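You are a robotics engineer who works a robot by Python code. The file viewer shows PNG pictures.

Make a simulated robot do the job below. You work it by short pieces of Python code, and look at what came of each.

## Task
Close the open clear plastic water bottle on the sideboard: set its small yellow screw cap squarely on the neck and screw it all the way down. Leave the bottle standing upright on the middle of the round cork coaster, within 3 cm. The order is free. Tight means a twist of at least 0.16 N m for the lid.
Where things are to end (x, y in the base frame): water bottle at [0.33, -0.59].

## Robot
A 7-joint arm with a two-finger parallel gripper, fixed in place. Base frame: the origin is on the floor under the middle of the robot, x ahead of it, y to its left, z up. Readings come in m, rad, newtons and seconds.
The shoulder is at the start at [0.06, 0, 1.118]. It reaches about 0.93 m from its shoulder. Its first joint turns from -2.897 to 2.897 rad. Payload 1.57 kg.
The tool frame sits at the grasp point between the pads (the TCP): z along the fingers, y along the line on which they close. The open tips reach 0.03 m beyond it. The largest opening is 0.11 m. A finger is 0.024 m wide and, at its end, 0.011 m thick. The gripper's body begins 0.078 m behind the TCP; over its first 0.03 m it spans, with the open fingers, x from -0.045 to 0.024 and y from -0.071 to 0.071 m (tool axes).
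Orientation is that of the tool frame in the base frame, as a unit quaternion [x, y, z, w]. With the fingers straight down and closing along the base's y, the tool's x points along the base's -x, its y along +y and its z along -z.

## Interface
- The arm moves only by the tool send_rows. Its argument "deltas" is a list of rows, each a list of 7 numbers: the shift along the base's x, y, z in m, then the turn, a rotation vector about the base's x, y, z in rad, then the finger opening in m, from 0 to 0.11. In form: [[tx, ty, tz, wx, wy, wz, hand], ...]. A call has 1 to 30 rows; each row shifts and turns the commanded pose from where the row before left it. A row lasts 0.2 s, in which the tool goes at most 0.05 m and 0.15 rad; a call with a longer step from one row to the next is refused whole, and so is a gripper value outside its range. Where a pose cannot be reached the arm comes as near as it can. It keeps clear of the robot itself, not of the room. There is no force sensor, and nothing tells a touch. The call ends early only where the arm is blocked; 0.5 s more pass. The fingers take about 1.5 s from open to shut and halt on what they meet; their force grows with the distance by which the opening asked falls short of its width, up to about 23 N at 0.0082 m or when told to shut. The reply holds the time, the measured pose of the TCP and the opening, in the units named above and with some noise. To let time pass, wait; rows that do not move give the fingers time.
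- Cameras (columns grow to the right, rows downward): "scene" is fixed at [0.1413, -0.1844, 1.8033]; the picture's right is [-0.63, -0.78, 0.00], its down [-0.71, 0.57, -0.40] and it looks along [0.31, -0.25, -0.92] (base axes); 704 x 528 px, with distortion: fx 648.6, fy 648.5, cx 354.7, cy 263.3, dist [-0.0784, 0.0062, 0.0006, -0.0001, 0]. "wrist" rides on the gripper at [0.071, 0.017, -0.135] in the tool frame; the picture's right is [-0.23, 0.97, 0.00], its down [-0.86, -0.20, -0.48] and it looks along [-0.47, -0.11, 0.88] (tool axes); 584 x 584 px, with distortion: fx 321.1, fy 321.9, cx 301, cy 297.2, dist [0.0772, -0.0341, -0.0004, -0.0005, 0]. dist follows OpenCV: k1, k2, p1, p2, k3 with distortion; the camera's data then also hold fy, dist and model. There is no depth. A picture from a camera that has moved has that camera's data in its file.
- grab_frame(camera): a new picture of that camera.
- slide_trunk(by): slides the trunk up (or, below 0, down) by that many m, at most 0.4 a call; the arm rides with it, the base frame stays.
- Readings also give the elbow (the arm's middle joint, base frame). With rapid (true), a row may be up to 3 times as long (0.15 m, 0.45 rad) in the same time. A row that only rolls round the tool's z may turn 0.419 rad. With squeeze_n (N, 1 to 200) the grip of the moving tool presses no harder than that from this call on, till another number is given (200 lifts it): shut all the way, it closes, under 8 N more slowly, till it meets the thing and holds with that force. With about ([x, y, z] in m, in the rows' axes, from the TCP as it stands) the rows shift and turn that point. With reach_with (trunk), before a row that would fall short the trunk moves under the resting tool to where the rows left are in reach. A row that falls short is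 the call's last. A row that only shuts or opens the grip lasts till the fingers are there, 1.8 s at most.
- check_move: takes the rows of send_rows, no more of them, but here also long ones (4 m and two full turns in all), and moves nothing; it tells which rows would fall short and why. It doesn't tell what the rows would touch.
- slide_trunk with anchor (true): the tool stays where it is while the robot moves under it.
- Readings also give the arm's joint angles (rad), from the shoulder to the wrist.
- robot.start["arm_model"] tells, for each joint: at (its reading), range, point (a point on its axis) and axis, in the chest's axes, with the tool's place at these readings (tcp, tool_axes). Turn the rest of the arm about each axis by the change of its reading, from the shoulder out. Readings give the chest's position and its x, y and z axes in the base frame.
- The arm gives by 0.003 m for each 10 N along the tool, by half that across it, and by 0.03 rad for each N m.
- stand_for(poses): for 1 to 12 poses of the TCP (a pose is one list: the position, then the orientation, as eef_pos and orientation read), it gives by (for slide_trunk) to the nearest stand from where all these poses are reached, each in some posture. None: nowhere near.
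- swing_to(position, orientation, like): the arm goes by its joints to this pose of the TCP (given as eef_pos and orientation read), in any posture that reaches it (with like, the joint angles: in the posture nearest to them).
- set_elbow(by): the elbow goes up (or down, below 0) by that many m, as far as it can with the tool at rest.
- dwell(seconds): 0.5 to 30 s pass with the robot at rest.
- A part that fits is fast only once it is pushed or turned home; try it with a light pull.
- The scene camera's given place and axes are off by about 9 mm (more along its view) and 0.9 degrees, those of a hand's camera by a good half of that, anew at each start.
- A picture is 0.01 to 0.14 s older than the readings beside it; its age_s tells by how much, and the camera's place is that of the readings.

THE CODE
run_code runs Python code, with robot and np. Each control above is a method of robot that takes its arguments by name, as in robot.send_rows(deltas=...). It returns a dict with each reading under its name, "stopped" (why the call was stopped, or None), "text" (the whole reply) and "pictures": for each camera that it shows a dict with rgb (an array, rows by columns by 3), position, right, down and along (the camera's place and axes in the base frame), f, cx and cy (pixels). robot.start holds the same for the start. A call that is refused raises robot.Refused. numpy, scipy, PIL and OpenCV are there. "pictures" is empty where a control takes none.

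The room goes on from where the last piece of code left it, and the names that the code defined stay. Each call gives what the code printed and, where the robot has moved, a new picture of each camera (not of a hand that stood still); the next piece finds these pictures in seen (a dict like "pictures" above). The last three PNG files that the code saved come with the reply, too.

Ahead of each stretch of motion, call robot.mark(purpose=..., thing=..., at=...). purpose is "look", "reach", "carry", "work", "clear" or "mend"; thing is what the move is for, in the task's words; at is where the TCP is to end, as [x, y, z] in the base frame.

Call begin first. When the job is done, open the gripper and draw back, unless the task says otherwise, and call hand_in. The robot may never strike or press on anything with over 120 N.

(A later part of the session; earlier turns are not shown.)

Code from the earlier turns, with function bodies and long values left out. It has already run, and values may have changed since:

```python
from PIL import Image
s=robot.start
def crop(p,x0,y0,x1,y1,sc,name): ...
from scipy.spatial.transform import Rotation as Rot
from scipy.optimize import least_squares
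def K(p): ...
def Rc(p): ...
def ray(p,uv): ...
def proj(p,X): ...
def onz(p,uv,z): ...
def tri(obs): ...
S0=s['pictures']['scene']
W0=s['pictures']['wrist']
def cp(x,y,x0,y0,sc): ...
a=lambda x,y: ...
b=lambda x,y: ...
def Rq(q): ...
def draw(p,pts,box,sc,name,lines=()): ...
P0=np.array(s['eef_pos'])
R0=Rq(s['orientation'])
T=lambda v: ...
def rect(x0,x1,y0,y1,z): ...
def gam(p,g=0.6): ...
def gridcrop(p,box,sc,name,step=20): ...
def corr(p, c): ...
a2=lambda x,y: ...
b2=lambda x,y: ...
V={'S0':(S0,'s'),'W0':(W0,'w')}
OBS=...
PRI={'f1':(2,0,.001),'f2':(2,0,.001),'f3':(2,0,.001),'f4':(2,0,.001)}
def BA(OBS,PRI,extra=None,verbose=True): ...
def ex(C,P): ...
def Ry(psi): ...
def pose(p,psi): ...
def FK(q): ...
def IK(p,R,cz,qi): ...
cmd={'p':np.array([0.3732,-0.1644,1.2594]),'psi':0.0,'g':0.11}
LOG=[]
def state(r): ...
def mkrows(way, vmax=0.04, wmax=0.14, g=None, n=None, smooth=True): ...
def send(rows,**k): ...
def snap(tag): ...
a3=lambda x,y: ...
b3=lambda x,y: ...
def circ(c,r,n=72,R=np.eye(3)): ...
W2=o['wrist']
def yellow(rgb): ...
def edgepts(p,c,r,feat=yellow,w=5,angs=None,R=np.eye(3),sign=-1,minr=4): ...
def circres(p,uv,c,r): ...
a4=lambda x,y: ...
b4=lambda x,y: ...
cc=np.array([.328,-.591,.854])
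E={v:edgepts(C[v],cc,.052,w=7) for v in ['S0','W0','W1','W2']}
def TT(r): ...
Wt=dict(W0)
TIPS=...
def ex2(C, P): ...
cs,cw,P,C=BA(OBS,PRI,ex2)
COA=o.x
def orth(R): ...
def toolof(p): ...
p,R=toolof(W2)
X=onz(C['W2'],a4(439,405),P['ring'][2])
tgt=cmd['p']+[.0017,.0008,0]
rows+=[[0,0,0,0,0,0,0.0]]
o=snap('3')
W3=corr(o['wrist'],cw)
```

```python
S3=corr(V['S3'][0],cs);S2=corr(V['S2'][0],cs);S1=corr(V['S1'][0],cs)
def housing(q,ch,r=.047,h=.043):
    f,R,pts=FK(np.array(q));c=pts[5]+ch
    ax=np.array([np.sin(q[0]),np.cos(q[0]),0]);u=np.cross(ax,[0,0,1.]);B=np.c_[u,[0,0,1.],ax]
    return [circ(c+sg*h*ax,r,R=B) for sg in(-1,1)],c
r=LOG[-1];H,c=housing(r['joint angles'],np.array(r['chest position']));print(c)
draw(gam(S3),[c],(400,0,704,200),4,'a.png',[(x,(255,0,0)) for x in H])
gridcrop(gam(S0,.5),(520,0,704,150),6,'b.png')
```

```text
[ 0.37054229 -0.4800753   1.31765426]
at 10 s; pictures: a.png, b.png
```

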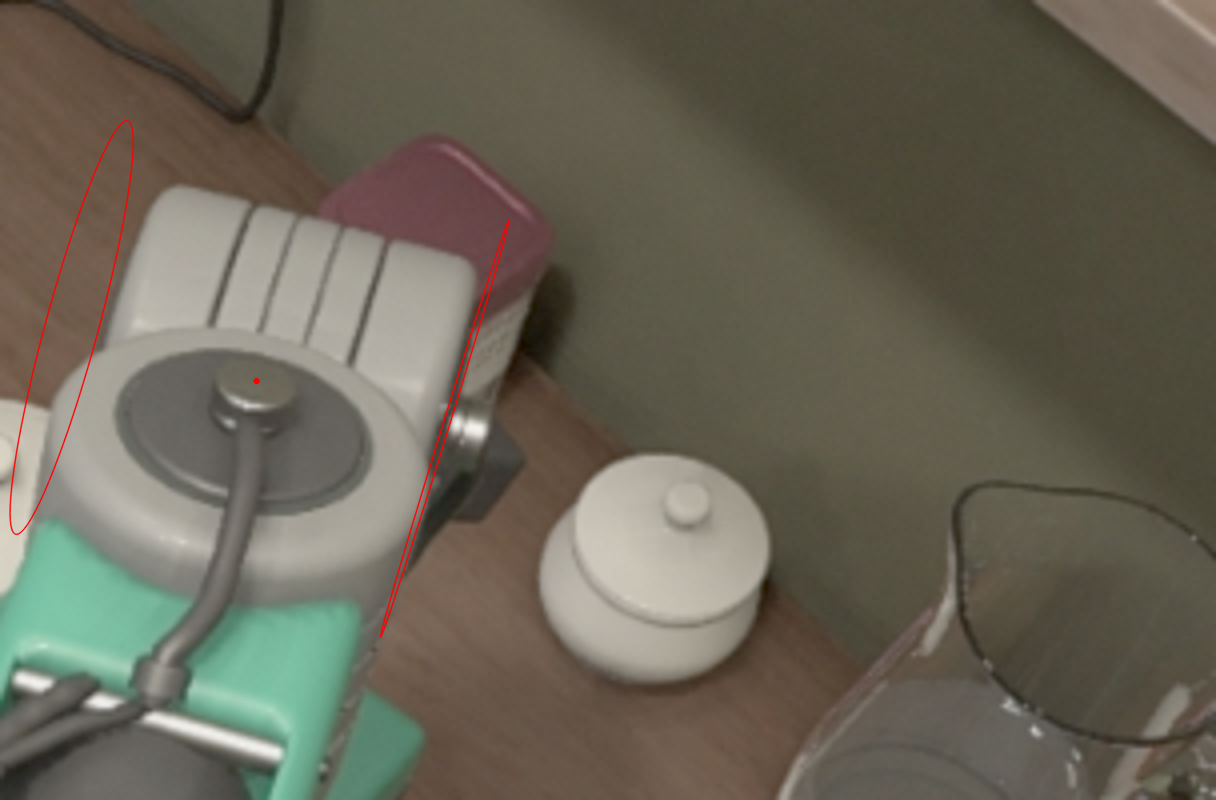

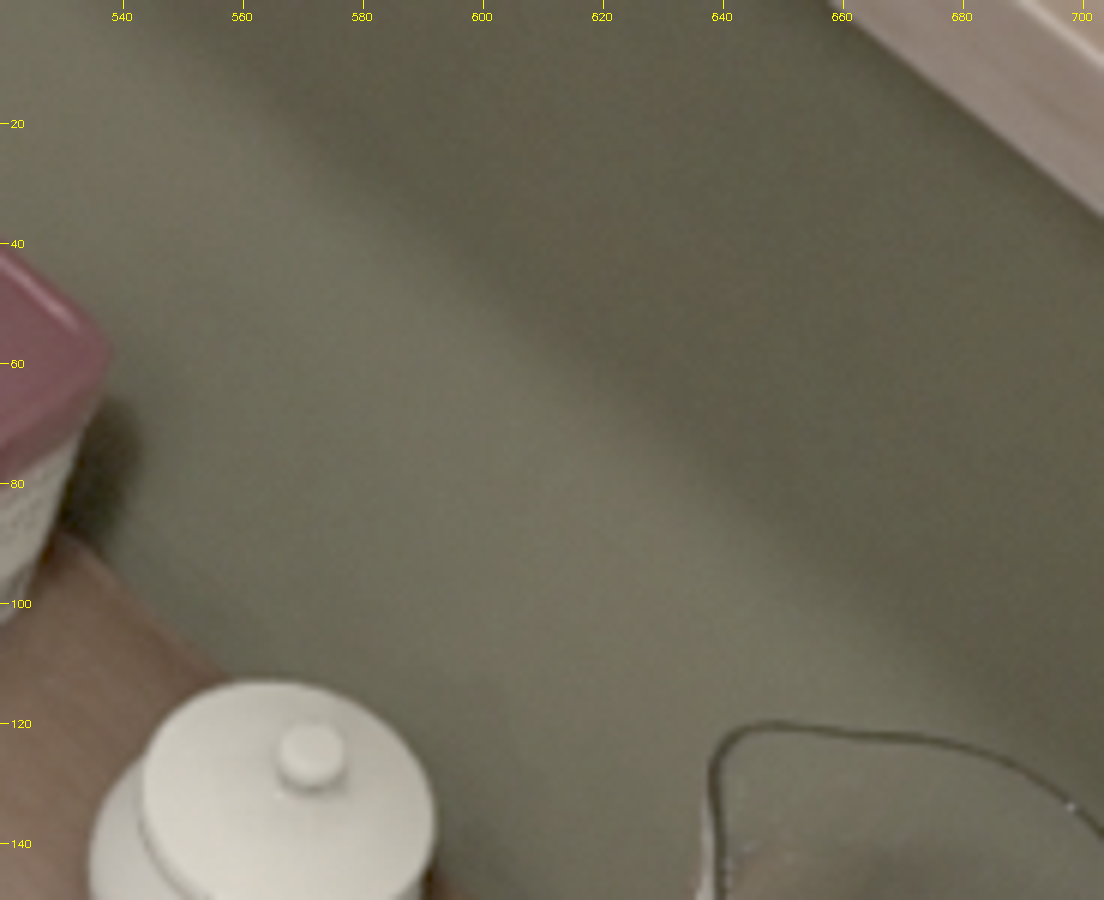

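```python
p0=cmd['p'].copy();d=np.array([-.0388,-.1105,0]);end=p0+d+[0,0,.0045]
robot.mark(purpose='carry',thing='water bottle',at=end.tolist())
n=13;u=np.linspace(0,1,n+1)
sm=lambda x:(lambda y:y*y*(3-2*y))(np.clip(x,0,1))
hz=sm((u-.12)/.68);z=.021*sm(u/.28)-(.021-.0045)*sm((u-.68)/.32)
Q=np.outer(hz,d)+np.outer(z,[0,0,1]);print(Q.round(4))
rows=[[*map(float,x),0,0,0,0.0] for x in np.diff(Q,axis=0)]
print(robot.check_move(deltas=rows)['text'])
r=send(rows)
o=snap('4');W4=corr(o['wrist'],cw);print(toolof(o['wrist']))
draw(gam(W4,.6),[],(200,100,400,340),4,'a.png',[(circ(P['ring']+d+[0,0,.005],.0165),(255,0,0)),(circ(COA[:3],COA[3]),(255,0,0)),(circ(COA[:3],.029),(0,255,0))])
```

```text
[[ 0.      0.      0.    ]
 [ 0.      0.      0.0039]
 [-0.0003 -0.0008  0.0121]
 [-0.0028 -0.0078  0.0193]
 [-0.0072 -0.0206  0.021 ]
 [-0.0131 -0.0372  0.021 ]
 [-0.0195 -0.0556  0.021 ]
 [-0.026  -0.074   0.021 ]
 [-0.0318 -0.0905  0.021 ]
 [-0.0362 -0.1031  0.0209]
 [-0.0386 -0.1098  0.0179]
 [-0.0388 -0.1105  0.0123]
 [-0.0388 -0.1105  0.0069]
 [-0.0388 -0.1105  0.0045]]
every row is in reach
t 13.2 pos [0.3292, -0.5932, 1.0784] err mm [-0.5 -2.7 -0.6] roterr [0.0041 0.0018 0.0021] open 0.0001 q [1.173, 1.002, 0.005, 0.562, -0.258, 1.576, -2.667] chest 1.1466 stopped None
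(array([ 0.32759648, -0.59254532,  1.07695193]), array([[ 0.18099239, -0.98346524, -0.00615417],
       [-0.98347531, -0.1810142 ,  0.00319033],
       [-0.00425157,  0.00547505, -0.99997597]]))
at 13 s; pictures: scene, wrist, a.png
```

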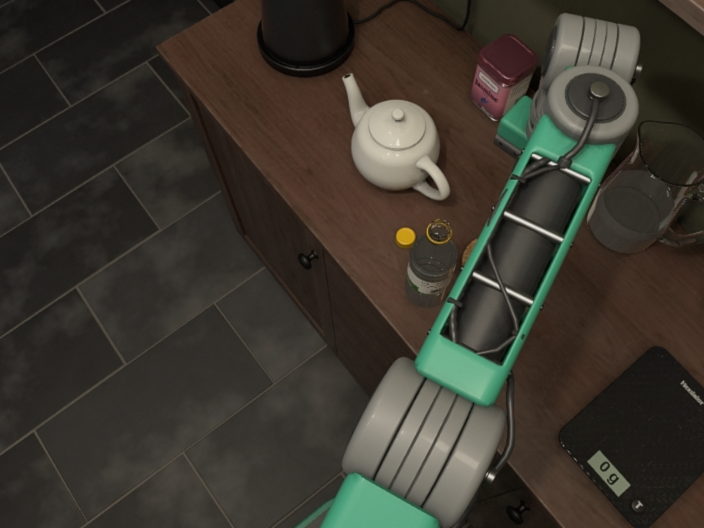

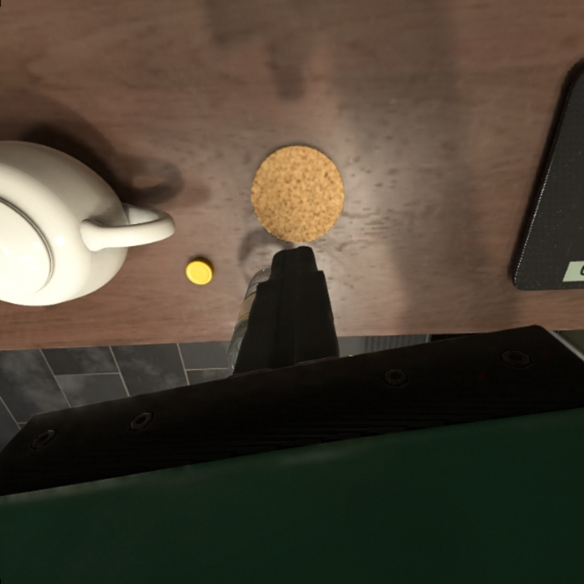

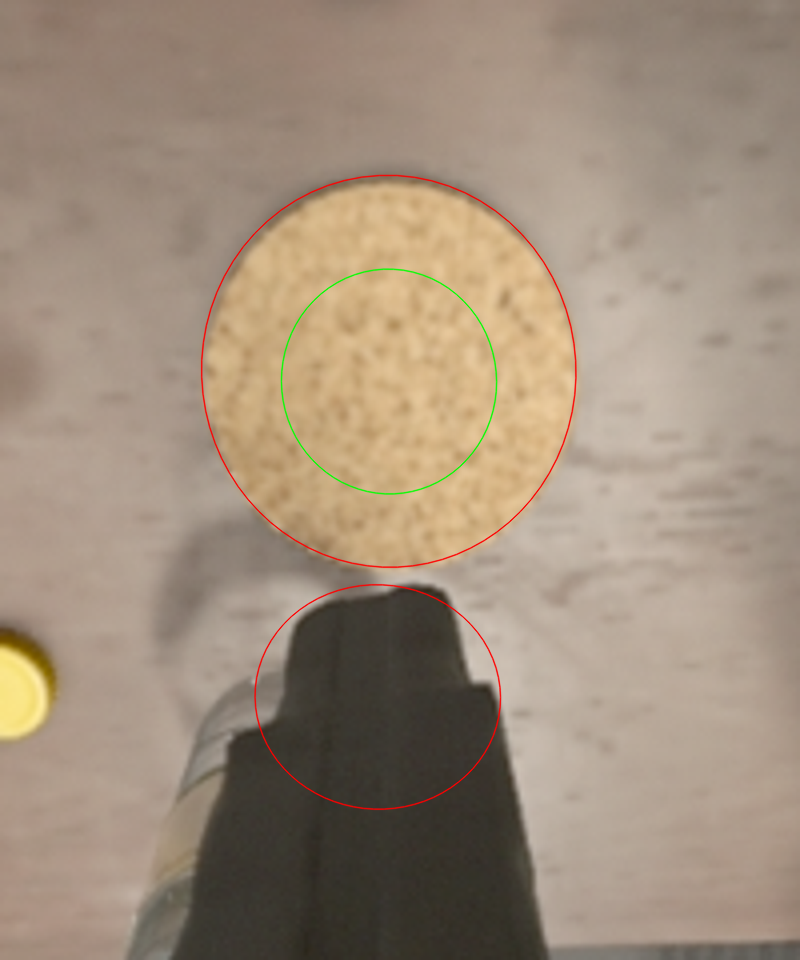

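```python
S4=corr(robot.grab_frame(camera='scene')['pictures']['scene'],cs)
def fitc(p,c,r,w=4,angs=None,freer=False,it=2,**k):
    c=np.array(c,float)
    for _ in range(it):
        e=edgepts(p,c,r,w=w,angs=angs,**k)
        o=least_squares(lambda x:circres(p,e,np.r_[x[:2],c[2]],x[2] if freer else r),np.r_[c[:2],r] if freer else c[:2],loss='cauchy',f_scale=.4,x_scale=.001)
        c[:2]=o.x[:2]
        if freer:r=o.x[2]
        w=min(w,2.5)
    return c,r,len(e),np.median(abs(o.fun))
an=np.radians(np.linspace(40,230,40))
print(fitc(C['S0'],P['ring'],.0165,angs=an,w=2.5));print(fitc(S4,P['ring']+[-.001,-.002,0],.0165,angs=an,w=2.5))
b0=P['ring']
Lb=[(circ(b0,.0165),(255,0,0)),(circ([*b0[:2],.985],.031),(0,255,0)),(circ([*b0[:2],.955],.031),(0,255,255)),(circ([*b0[:2],.853],.029),(0,0,255)),(circ([*b0[:2],1.061],.013),(255,0,255))]
draw(gam(C['S0'],.6),[],(380,205,480,320),7,'a.png',Lb)
draw(gam(S4,.6),[],(380,205,480,320),7,'b.png',Lb)
Image.fromarray(np.hstack([np.array(Image.open('a.png')),np.array(Image.open('b.png'))])).save('b.png')
draw(gam(C['W0'],.8),[],(0,180,150,300),7,'c.png',Lb)
draw(gam(C['W2'],.8),[],(240,150,350,290),7,'a.png',Lb)
```

```text
(array([ 0.36712318, -0.48083741,  1.04922716]), 0.0165, 40, 0.015750429186292166)
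(array([ 0.36343005, -0.48088331,  1.04922716]), 0.0165, 40, 0.06674896726351015)
at 13 s; pictures: b.png, c.png, a.png
```

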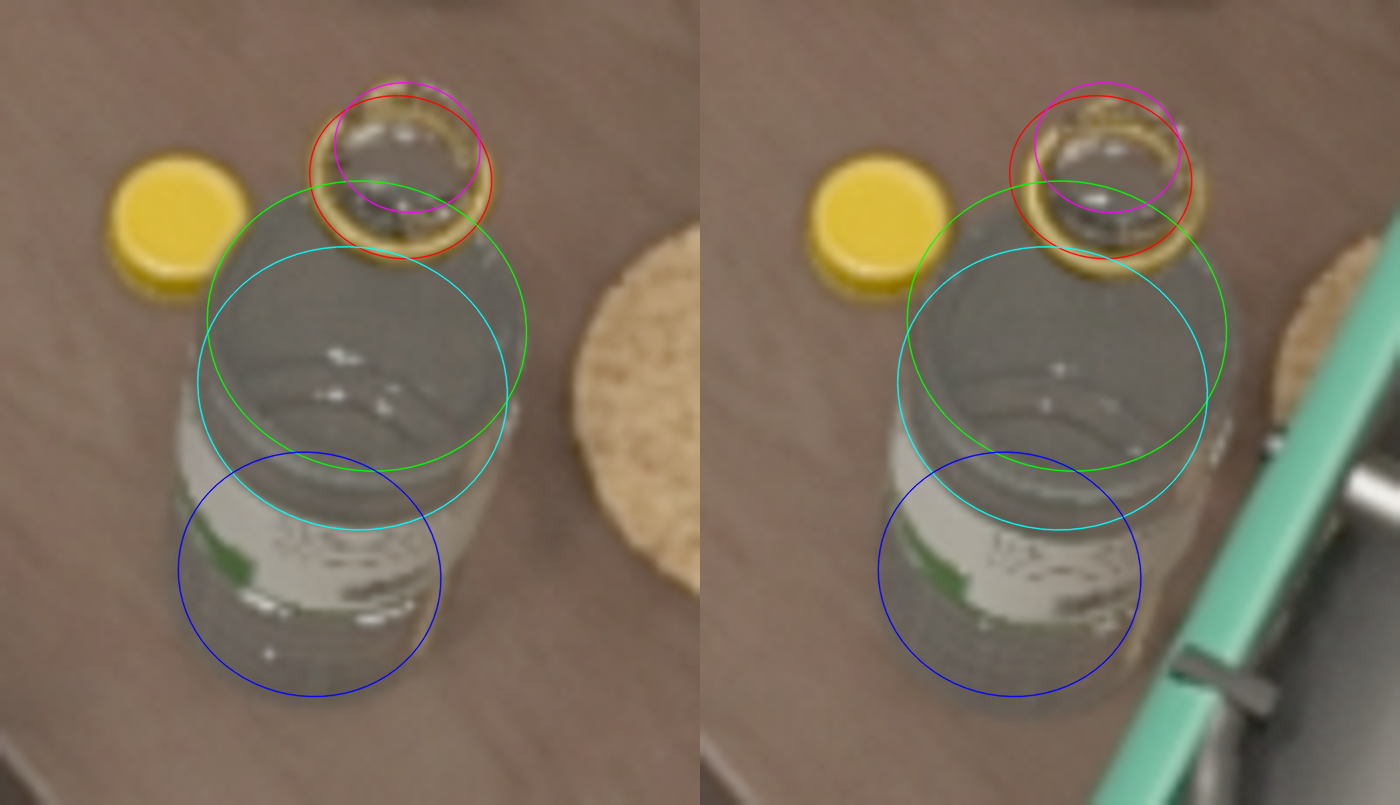

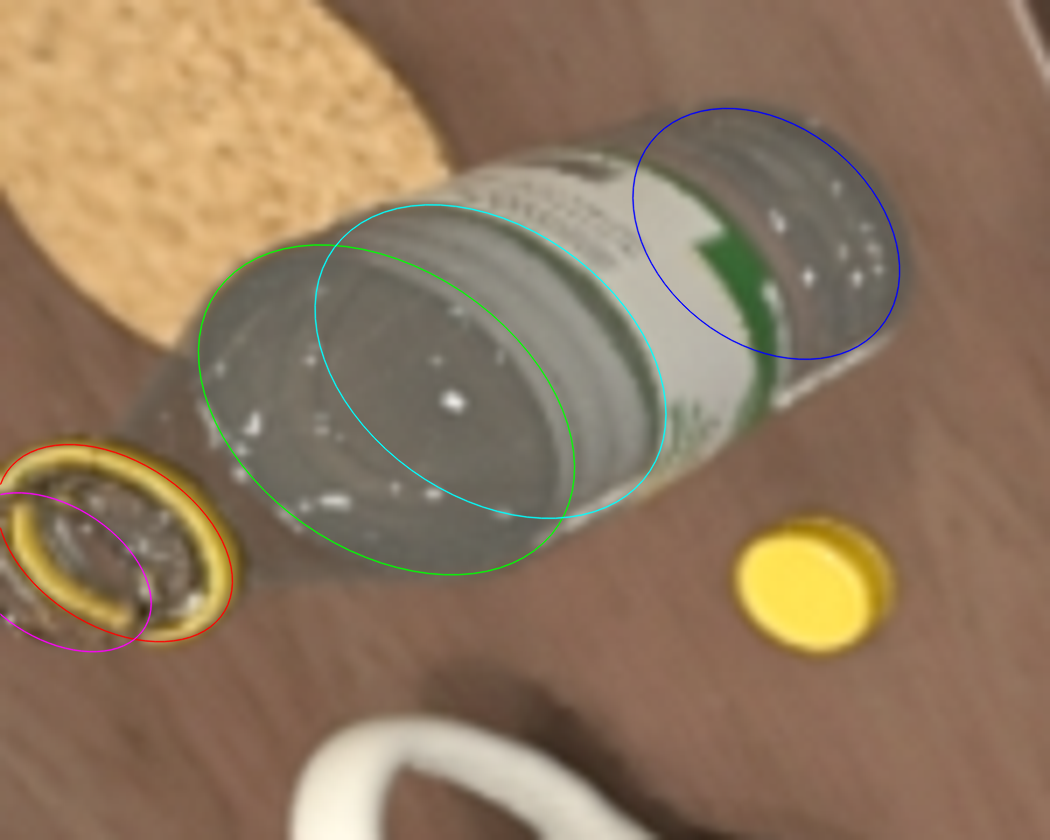

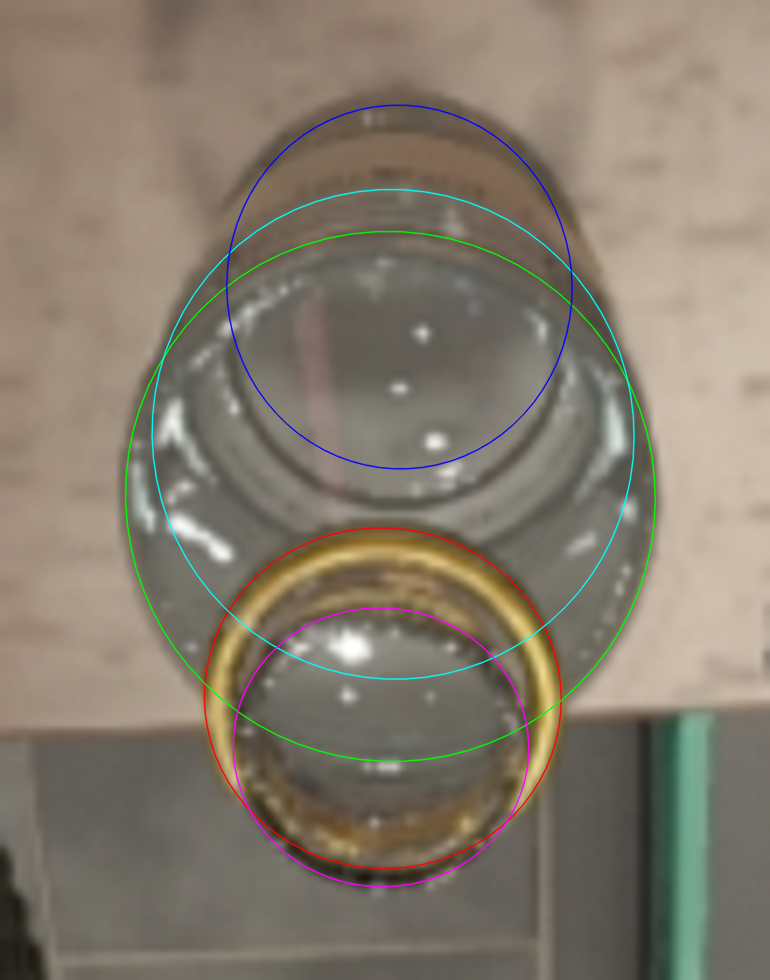

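```python
B=np.array([.3639,-.4815])
robot.mark(purpose='mend',thing='water bottle',at=[.364,-.4815,.991])
rows=mkrows([(0.3745,-0.542,1.045,1.75)],g=0.095,n=7);print(len(rows))
r=send(rows)
o=snap('5');W5=corr(o['wrist'],cw);print(toolof(o['wrist']))
def bl(b,dz=0): return [(circ([*b,1.0492+dz],.0165),(255,0,0)),(circ([*b,.985+dz],.031),(0,255,0)),(circ([*b,.853+dz],.030),(0,0,255)),(circ([*b,1.061+dz],.013),(255,0,255))]
draw(gam(W5,.6),[],(170,170,430,400),4,'a.png',bl(B))
```

```text
7
t 14.9 pos [0.3748, -0.5425, 1.0449] err mm [ 0.3 -0.5 -0.1] roterr [-0.0033  0.0054  0.0006] open 0.0954 q [1.105, 0.75, 0.668, 0.141, -0.513, 1.581, -2.342] chest 1.1467 stopped None
(array([ 0.37344142, -0.54450084,  1.04392896]), array([[ 0.18199798, -0.98327573, -0.00675034],
       [-0.98329053, -0.18196382, -0.00537605],
       [ 0.00405782,  0.00761598, -0.99996276]]))
at 15 s; pictures: scene, wrist, a.png
```

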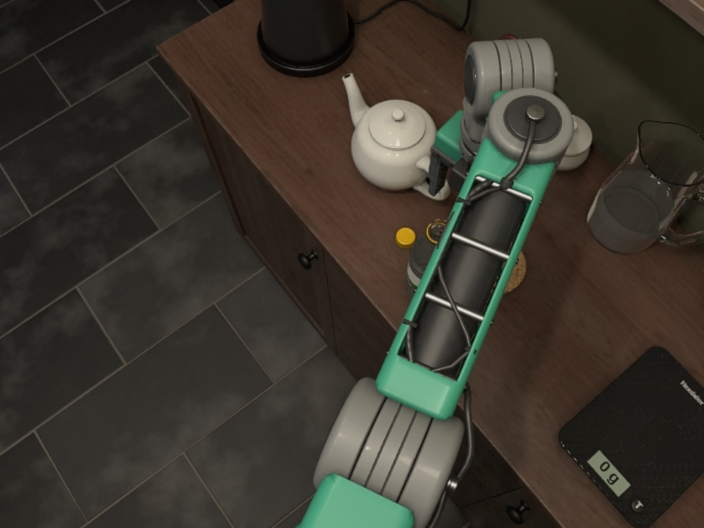

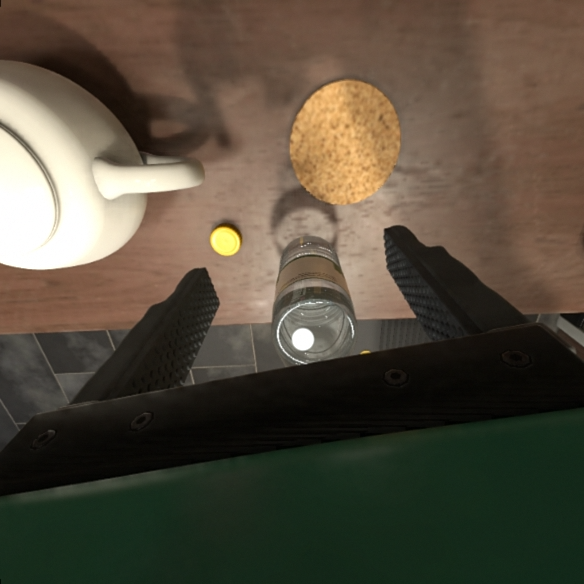

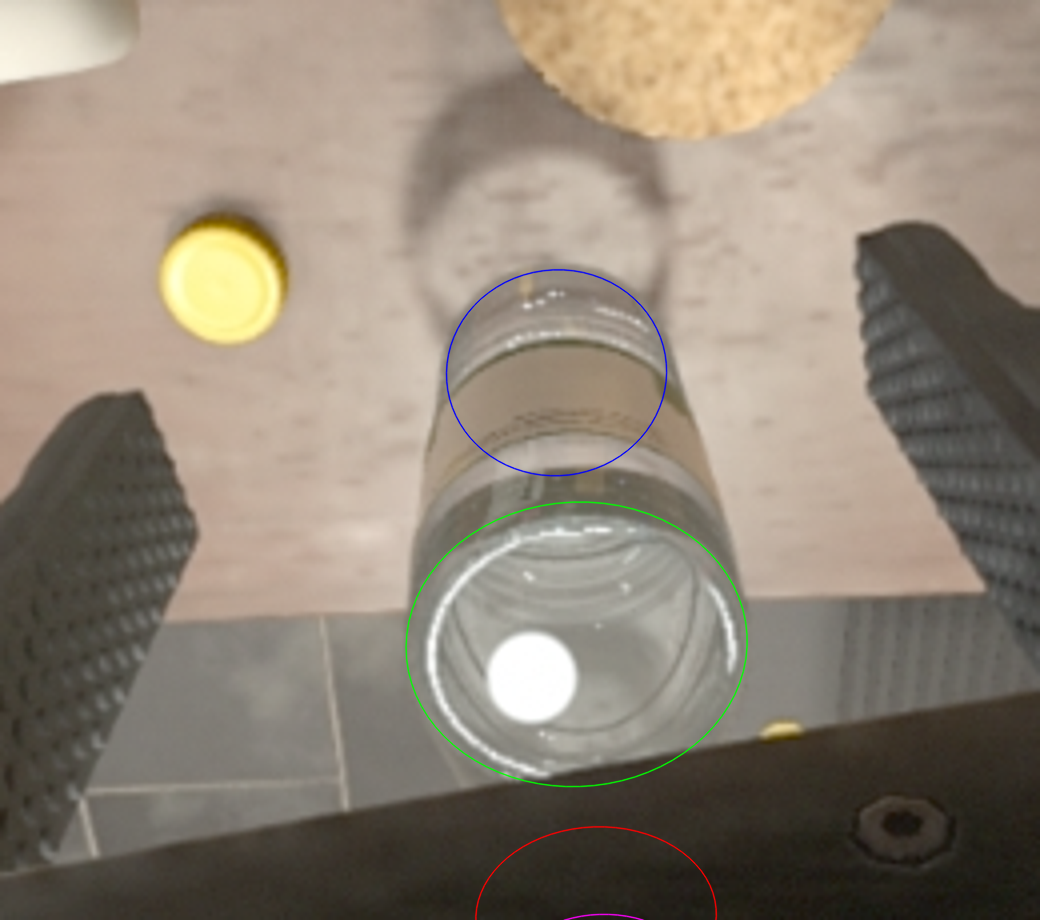

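```python
tgt=np.array([B[0]+.0012,B[1]+.001,.9915])
rows=mkrows([(tgt[0]+.0015,tgt[1]-.010,1.012,1.75),(*tgt,1.75)],g=0.095,vmax=.02);print(len(rows),np.round(rows,4)[:,:3])
rows+=[[0,0,0,0,0,0,0.0]]
r=send(rows)
o=snap('6');W6=corr(o['wrist'],cw);print(toolof(o['wrist']))
draw(gam(W6,.6),[],(170,130,430,400),4,'a.png',bl(B))
```

```text
7 [[-0.001   0.0062 -0.0017]
 [-0.0019  0.0124 -0.0049]
 [-0.0022  0.0143 -0.0085]
 [-0.0018  0.0118 -0.0102]
 [-0.0014  0.0094 -0.0115]
 [-0.0008  0.0054 -0.0111]
 [-0.0003  0.002  -0.0056]]
t 18.8 pos [0.3664, -0.4833, 0.9913] err mm [ 1.3 -2.8 -0.2] roterr [ 0.0031 -0.0026 -0.0007] open 0.0614 q [1.005, 0.288, 1.103, 0.452, -0.007, 1.3, -2.751] chest 1.1572 stopped None
(array([ 0.36467893, -0.48269157,  0.99112939]), array([[ 0.17774092, -0.98407498, -0.00214502],
       [-0.9840757 , -0.17774416,  0.00142528],
       [-0.00178385,  0.00185753, -0.99999668]]))
at 19 s; pictures: scene, wrist, a.png
```

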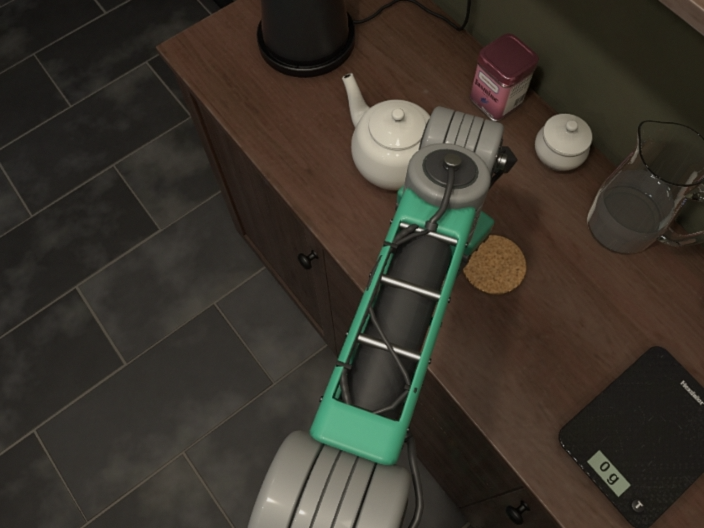

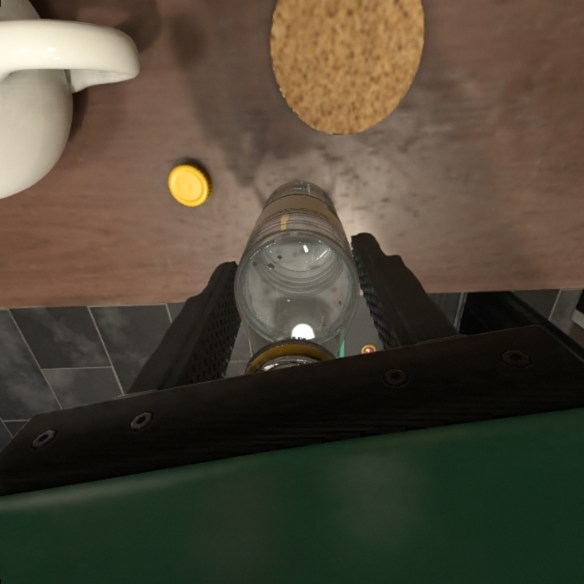

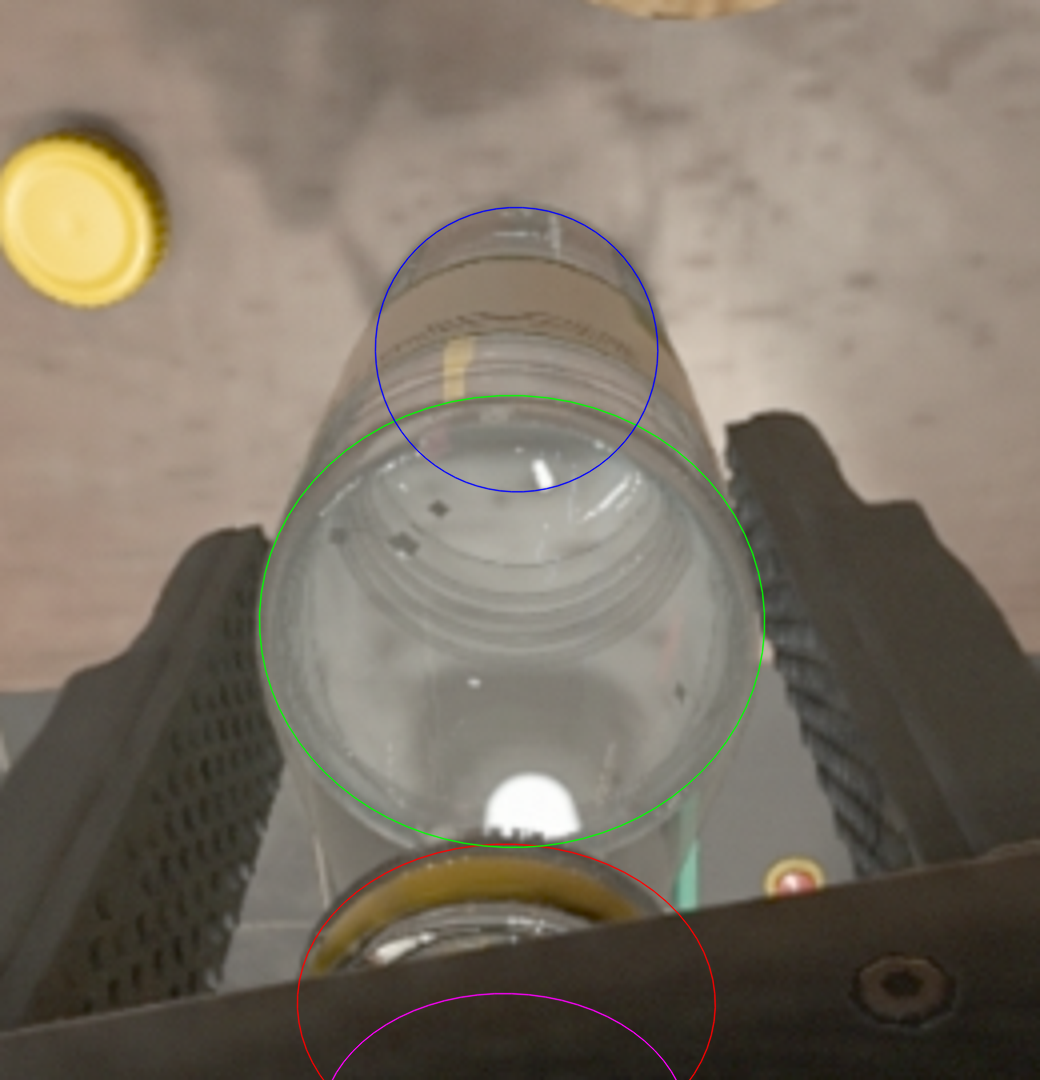

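```python
p0=cmd['p'].copy();d=np.array([.3287-B[0],-.5922-B[1],0]);end=p0+d+[0,0,.0045]
robot.mark(purpose='carry',thing='water bottle',at=end.tolist())
r=send([[0,0,z,0,0,0,0.0] for z in(.003,.006,.007,.004)])
o=snap('7');W7=corr(o['wrist'],cw);print(toolof(o['wrist']))
dz=toolof(o['wrist'])[0][2]-.9911
draw(gam(W7,.6),[],(170,130,430,400),4,'a.png',bl(B,dz))
```

```text
t 20.0 pos [0.3676, -0.4829, 1.0102] err mm [ 2.5 -2.4 -1.3] roterr [ 0.0028  0.0003 -0.0007] open 0.0613 q [1.004, 0.279, 1.073, 0.452, -0.003, 1.337, -2.752] chest 1.1572 stopped None
(array([ 0.36709298, -0.48380296,  1.01121726]), array([[ 0.17929299, -0.98378696, -0.00415128],
       [-0.98379362, -0.17929974,  0.00131143],
       [-0.0020345 ,  0.00384888, -0.99999052]]))
at 20 s; pictures: scene, wrist, a.png
```

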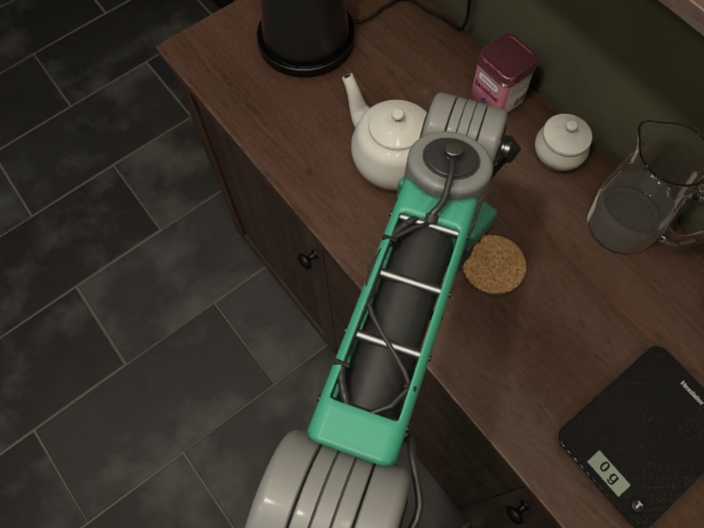

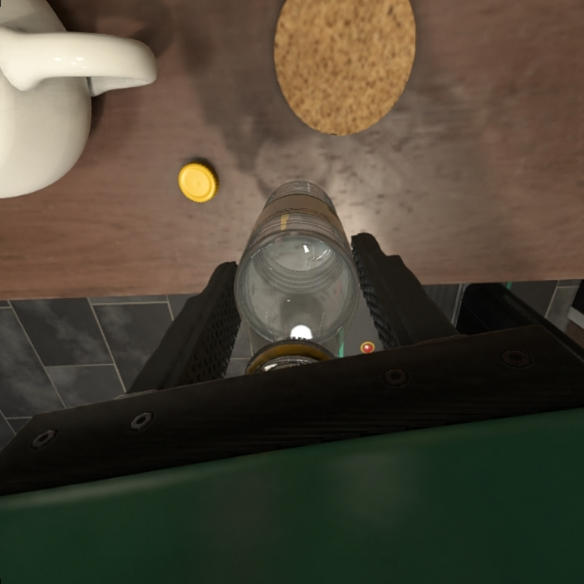

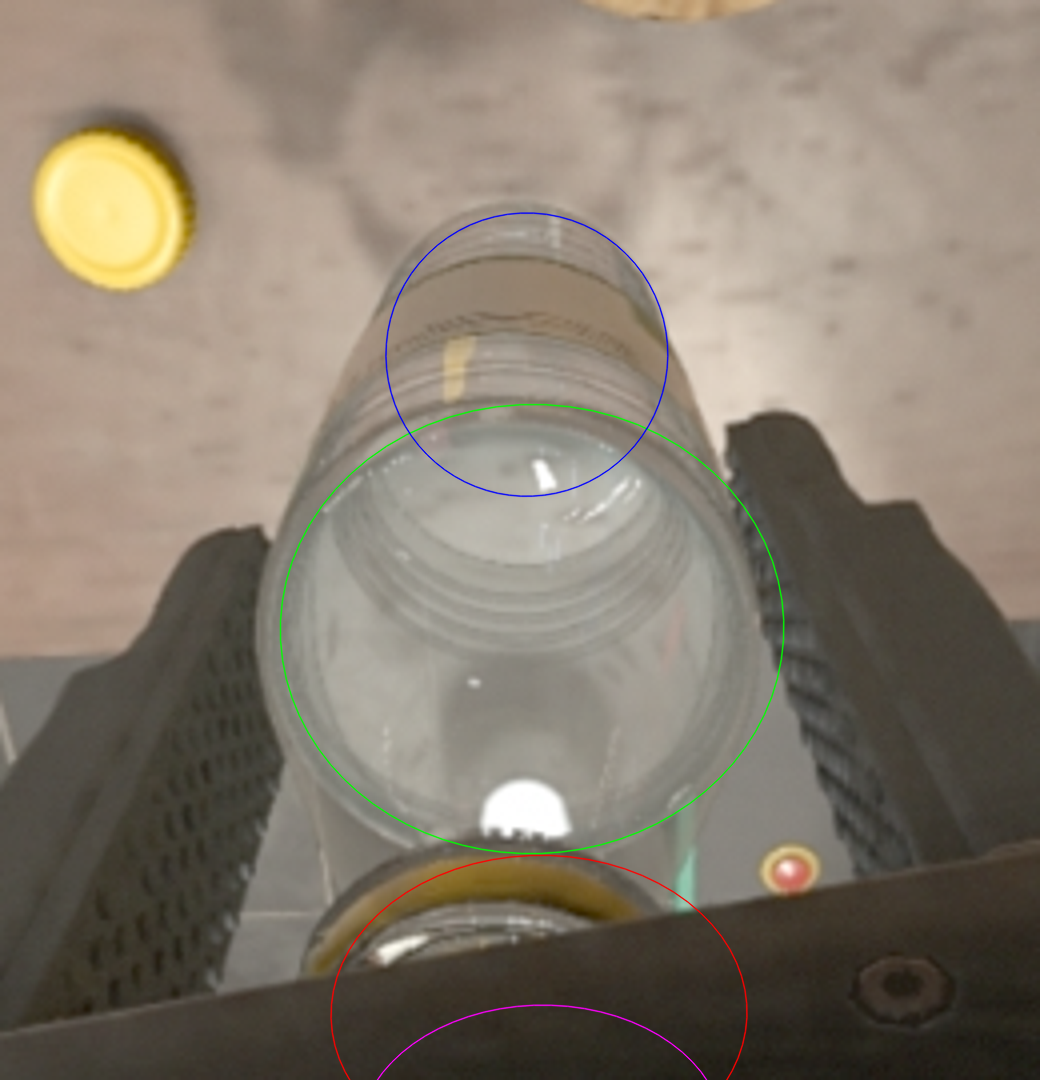

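```python
dd=end-cmd['p']+[0,.001,0];n=10;u=np.linspace(0,1,n+1)
Q=np.outer(sm(u/.72),[dd[0],dd[1],0])+np.outer(sm((u-.58)/.42),[0,0,dd[2]]);print(Q.round(4))
rows=[[*map(float,x),0,0,0,0.0] for x in np.diff(Q,axis=0)]
r=send(rows)
o=snap('8');W8=corr(o['wrist'],cw);print(toolof(o['wrist']))
p6,R6=toolof(V['W6'][0]);p8,R8=toolof(o['wrist'])
bb=p8+R8@R6.T@(np.r_[B,.848]-p6);print('bottom',bb)
draw(gam(W8,.6),[],(170,130,430,400),4,'a.png',bl(bb[:2],.005)+[(circ(COA[:3],COA[3]),(255,0,0))])
```

```text
[[ 0.      0.      0.    ]
 [-0.0018 -0.0058  0.    ]
 [-0.0066 -0.0207  0.    ]
 [-0.0132 -0.0413  0.    ]
 [-0.0205 -0.064   0.    ]
 [-0.0273 -0.0852  0.    ]
 [-0.0326 -0.1016 -0.0001]
 [-0.0351 -0.1095 -0.0031]
 [-0.0352 -0.1097 -0.0083]
 [-0.0352 -0.1097 -0.0133]
 [-0.0352 -0.1097 -0.0155]]
t 22.3 pos [0.3296, -0.591, 0.9984] err mm [-0.3 -0.8  2.4] roterr [ 0.      0.     -0.0007] open 0.0613 q [1.145, 0.86, 0.62, 0.218, -0.007, 1.442, -2.889] chest 1.1735 stopped None
(array([ 0.32806389, -0.59205523,  0.99583655]), array([[ 0.17923052, -0.9838071 ,  0.00004025],
       [-0.98380627, -0.17923043, -0.00129536],
       [ 0.0012816 ,  0.00019257, -0.99999916]]))
bottom [ 0.32759625 -0.59125379  0.85270309]
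at 22 s; pictures: scene, wrist, a.png
```

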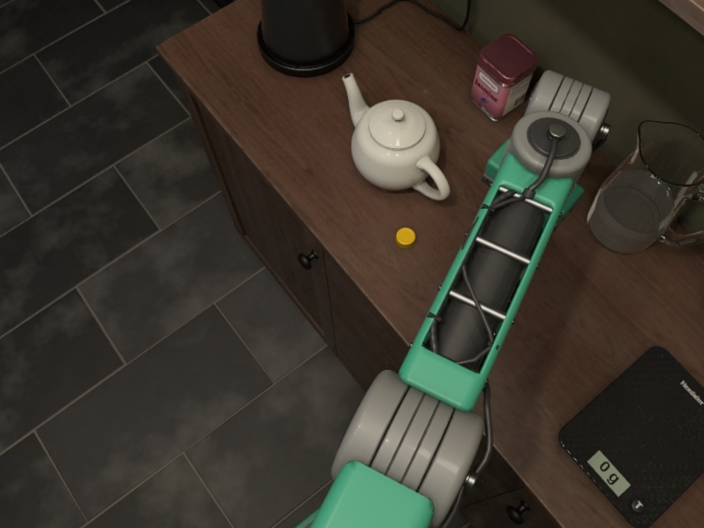

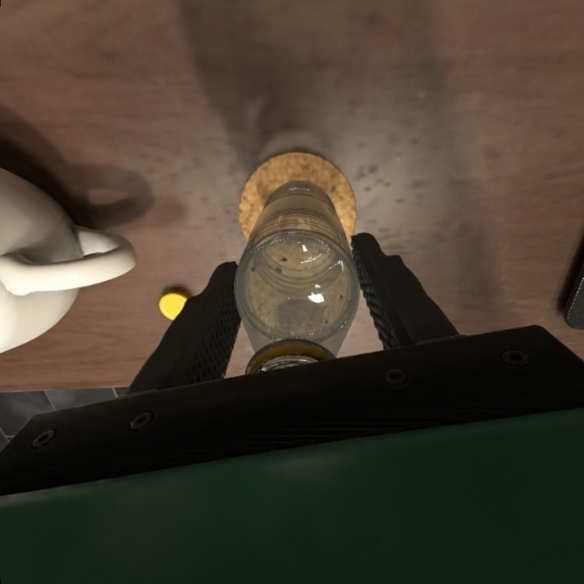

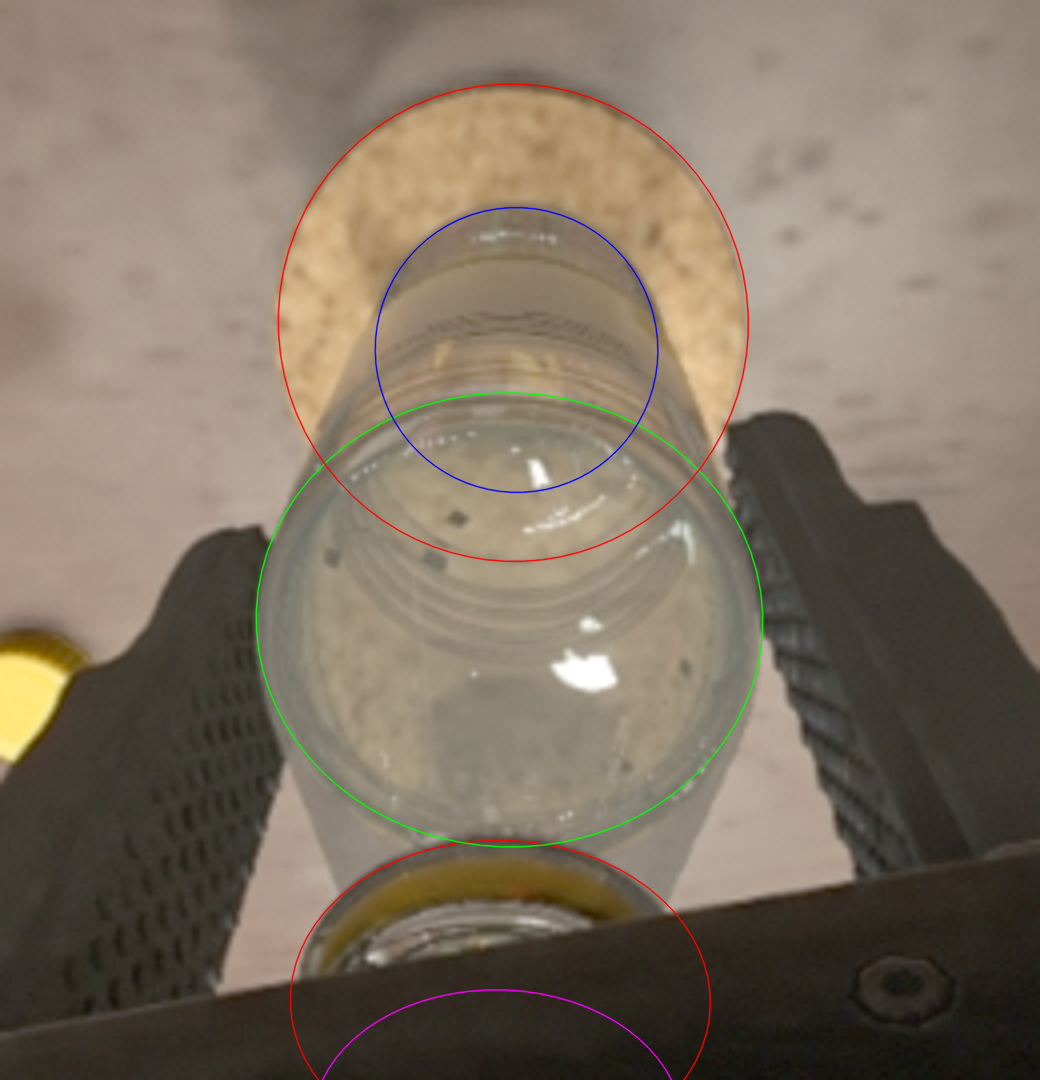

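```python
for v in ['W3','W4','W5','W6','W7','W8']: C[v]=corr(V[v][0],cw)
tp=np.array([.5662,-.5859])
Lt=[(circ([*tp,z],r),c) for z,r,c in[(.912,.072,(255,0,0)),(.94,.065,(0,255,0)),(.957,.054,(0,0,255)),(.968,.040,(255,0,255))]]
draw(C['W0'],[],(20,270,160,400),5,'a.png',Lt);draw(C['W1'],[],(0,40,160,210),4,'b.png',Lt);draw(C['S0'],[],(335,80,465,210),5,'c.png',Lt)
ims=[np.array(Image.open(f)) for f in('a.png','b.png','c.png')];h=max(i.shape[0] for i in ims)
Image.fromarray(np.hstack([np.pad(i,((0,h-i.shape[0]),(0,0),(0,0))) for i in ims])).save('a.png')
cp0=P['cap'].copy()
Lcap=[(circ(cp0,.0158),(255,0,0)),(circ(cp0-[0,0,.012],.0158),(0,0,255))]
tiles=[]
for v in ['S0','W0','W2','W4','W5','W6']:
    u=proj(C[v],cp0-[0,0,.006])[0].round().astype(int);hw=18 if v in('S0','W0') else 30
    draw(C[v],[],(u[0]-hw,u[1]-hw,u[0]+hw,u[1]+hw),540//(2*hw),'c.png',Lcap);tiles.append(np.array(Image.open('c.png')))
Image.fromarray(np.vstack([np.hstack(tiles[:3]),np.hstack(tiles[3:])])).save('b.png')
import os;os.remove('c.png')
```

```text
at 22 s; pictures: a.png, b.png
```

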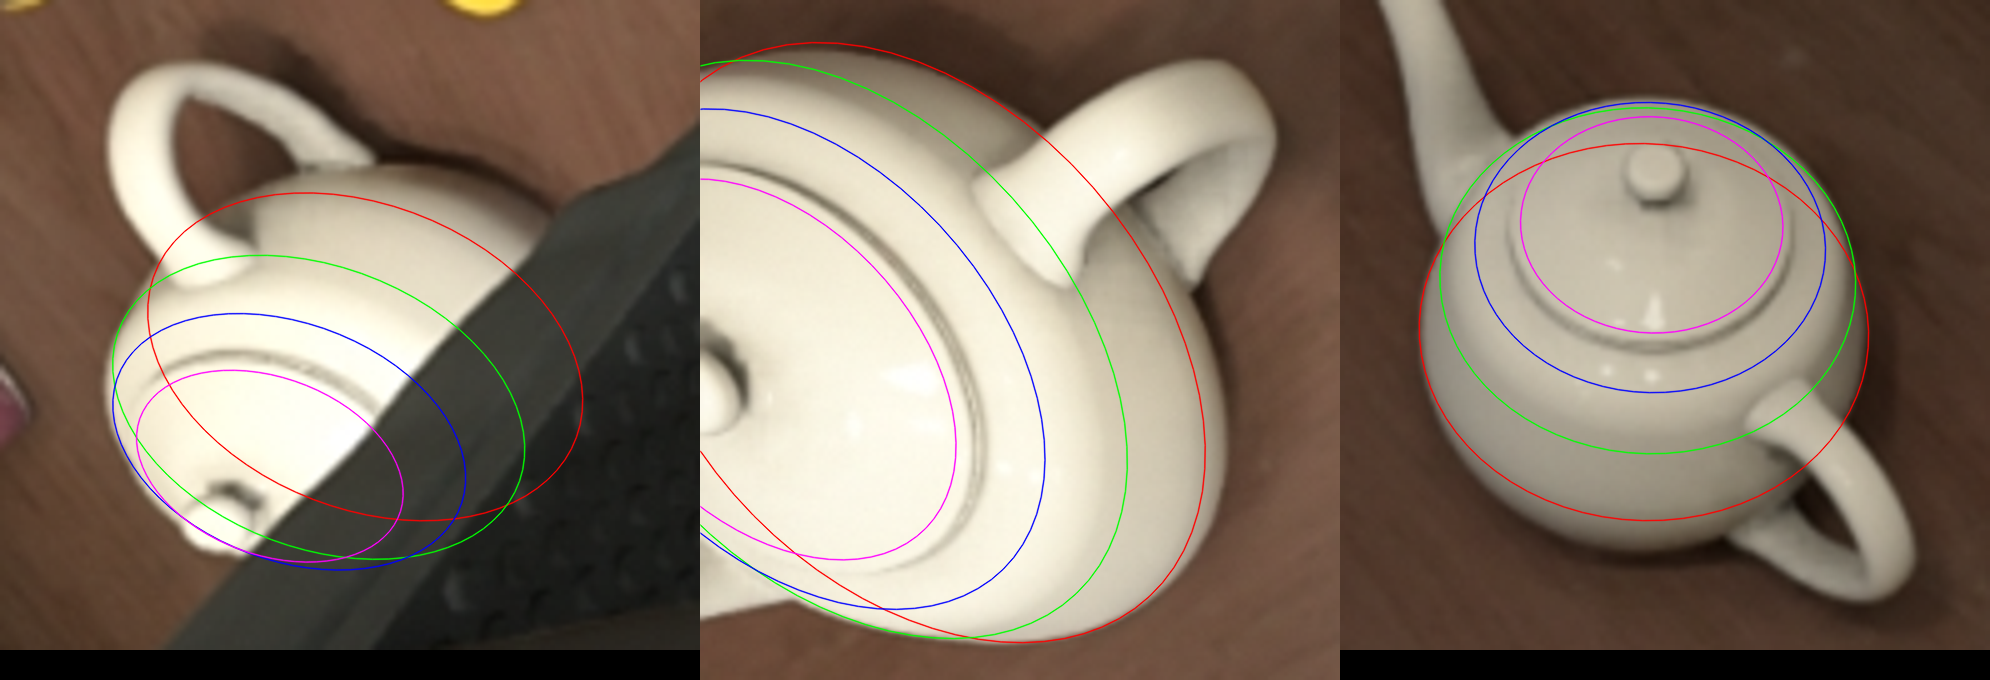

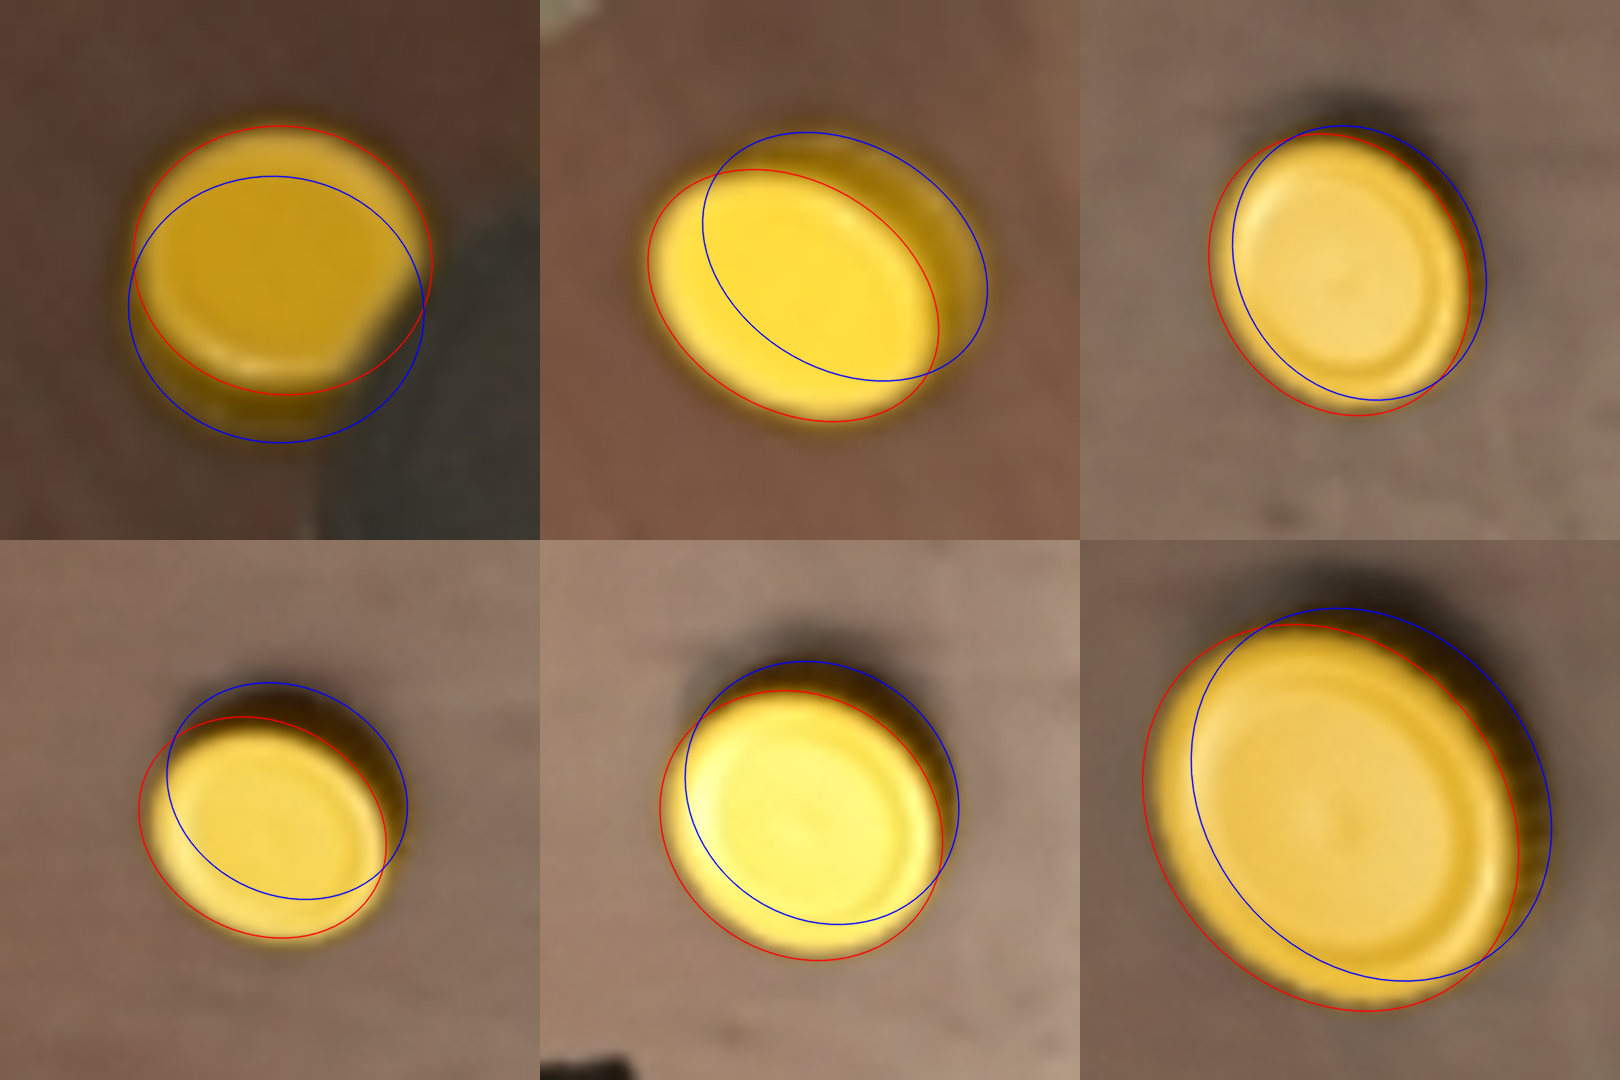

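```python
robot.mark(purpose='clear',thing='water bottle',at=[.322,-.535,1.007])
rowsA=[[0,0,0,0,0,0,0.088]]
rows=mkrows([(0.3225,-0.548,1.006,1.75),(0.342,-0.513,1.009,1.76),(0.415,-0.508,0.992,1.79),(0.448,-0.512,0.947,1.8),(0.4492,-0.512,0.912,1.8)],g=0.088,vmax=.024)
Q=cmd['p']+np.cumsum(np.array(rows)[:,:3],0)
for i,q in enumerate(Q):
    if q[0]>.35: rows[i][6]=.048
print(np.c_[Q,np.array(rows)[:,6]].round(3))
print(robot.check_move(deltas=rowsA+rows)['text'])
r=send(rowsA)
robot.mark(purpose='reach',thing='yellow screw cap',at=[.449,-.512,.881])
r=send(rows)
o=snap('9');W9=corr(o['wrist'],cw);print(toolof(o['wrist']))
draw(gam(W9,.7),[],(210,180,390,340),6,'a.png',Lcap)
```

```text
[[ 0.327 -0.582  0.998  0.088]
 [ 0.323 -0.566  1.003  0.088]
 [ 0.323 -0.545  1.006  0.088]
 [ 0.332 -0.522  1.008  0.088]
 [ 0.347 -0.512  1.009  0.088]
 [ 0.369 -0.51   1.006  0.048]
 [ 0.394 -0.508  1.     0.048]
 [ 0.415 -0.508  0.992  0.048]
 [ 0.432 -0.509  0.979  0.048]
 [ 0.445 -0.512  0.958  0.048]
 [ 0.449 -0.512  0.937  0.048]
 [ 0.449 -0.512  0.92   0.048]
 [ 0.449 -0.512  0.912  0.048]]
every row is in reach
t 23.3 pos [0.329, -0.5889, 0.9969] err mm [-0.9  1.3  0.9] roterr [ 0.0003 -0.0028 -0.0007] open 0.0883 q [1.145, 0.855, 0.625, 0.222, -0.01, 1.44, -2.885] chest 1.1735 stopped None
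t 26.3 pos [0.4497, -0.5128, 0.9116] err mm [ 0.5 -0.8 -0.4] roterr [ 0.0025  0.0031 -0.0038] open 0.0482 q [0.92, 0.916, 0.674, 0.276, 0.009, 1.279, -2.724] chest 1.1738 stopped None
(array([ 0.44788068, -0.51378774,  0.91195267]), array([[ 0.2232716 , -0.9747382 , -0.00593583],
       [-0.97475558, -0.22326006, -0.00254839],
       [ 0.00115878,  0.00635497, -0.99997914]]))
at 26 s; pictures: scene, wrist, a.png
```

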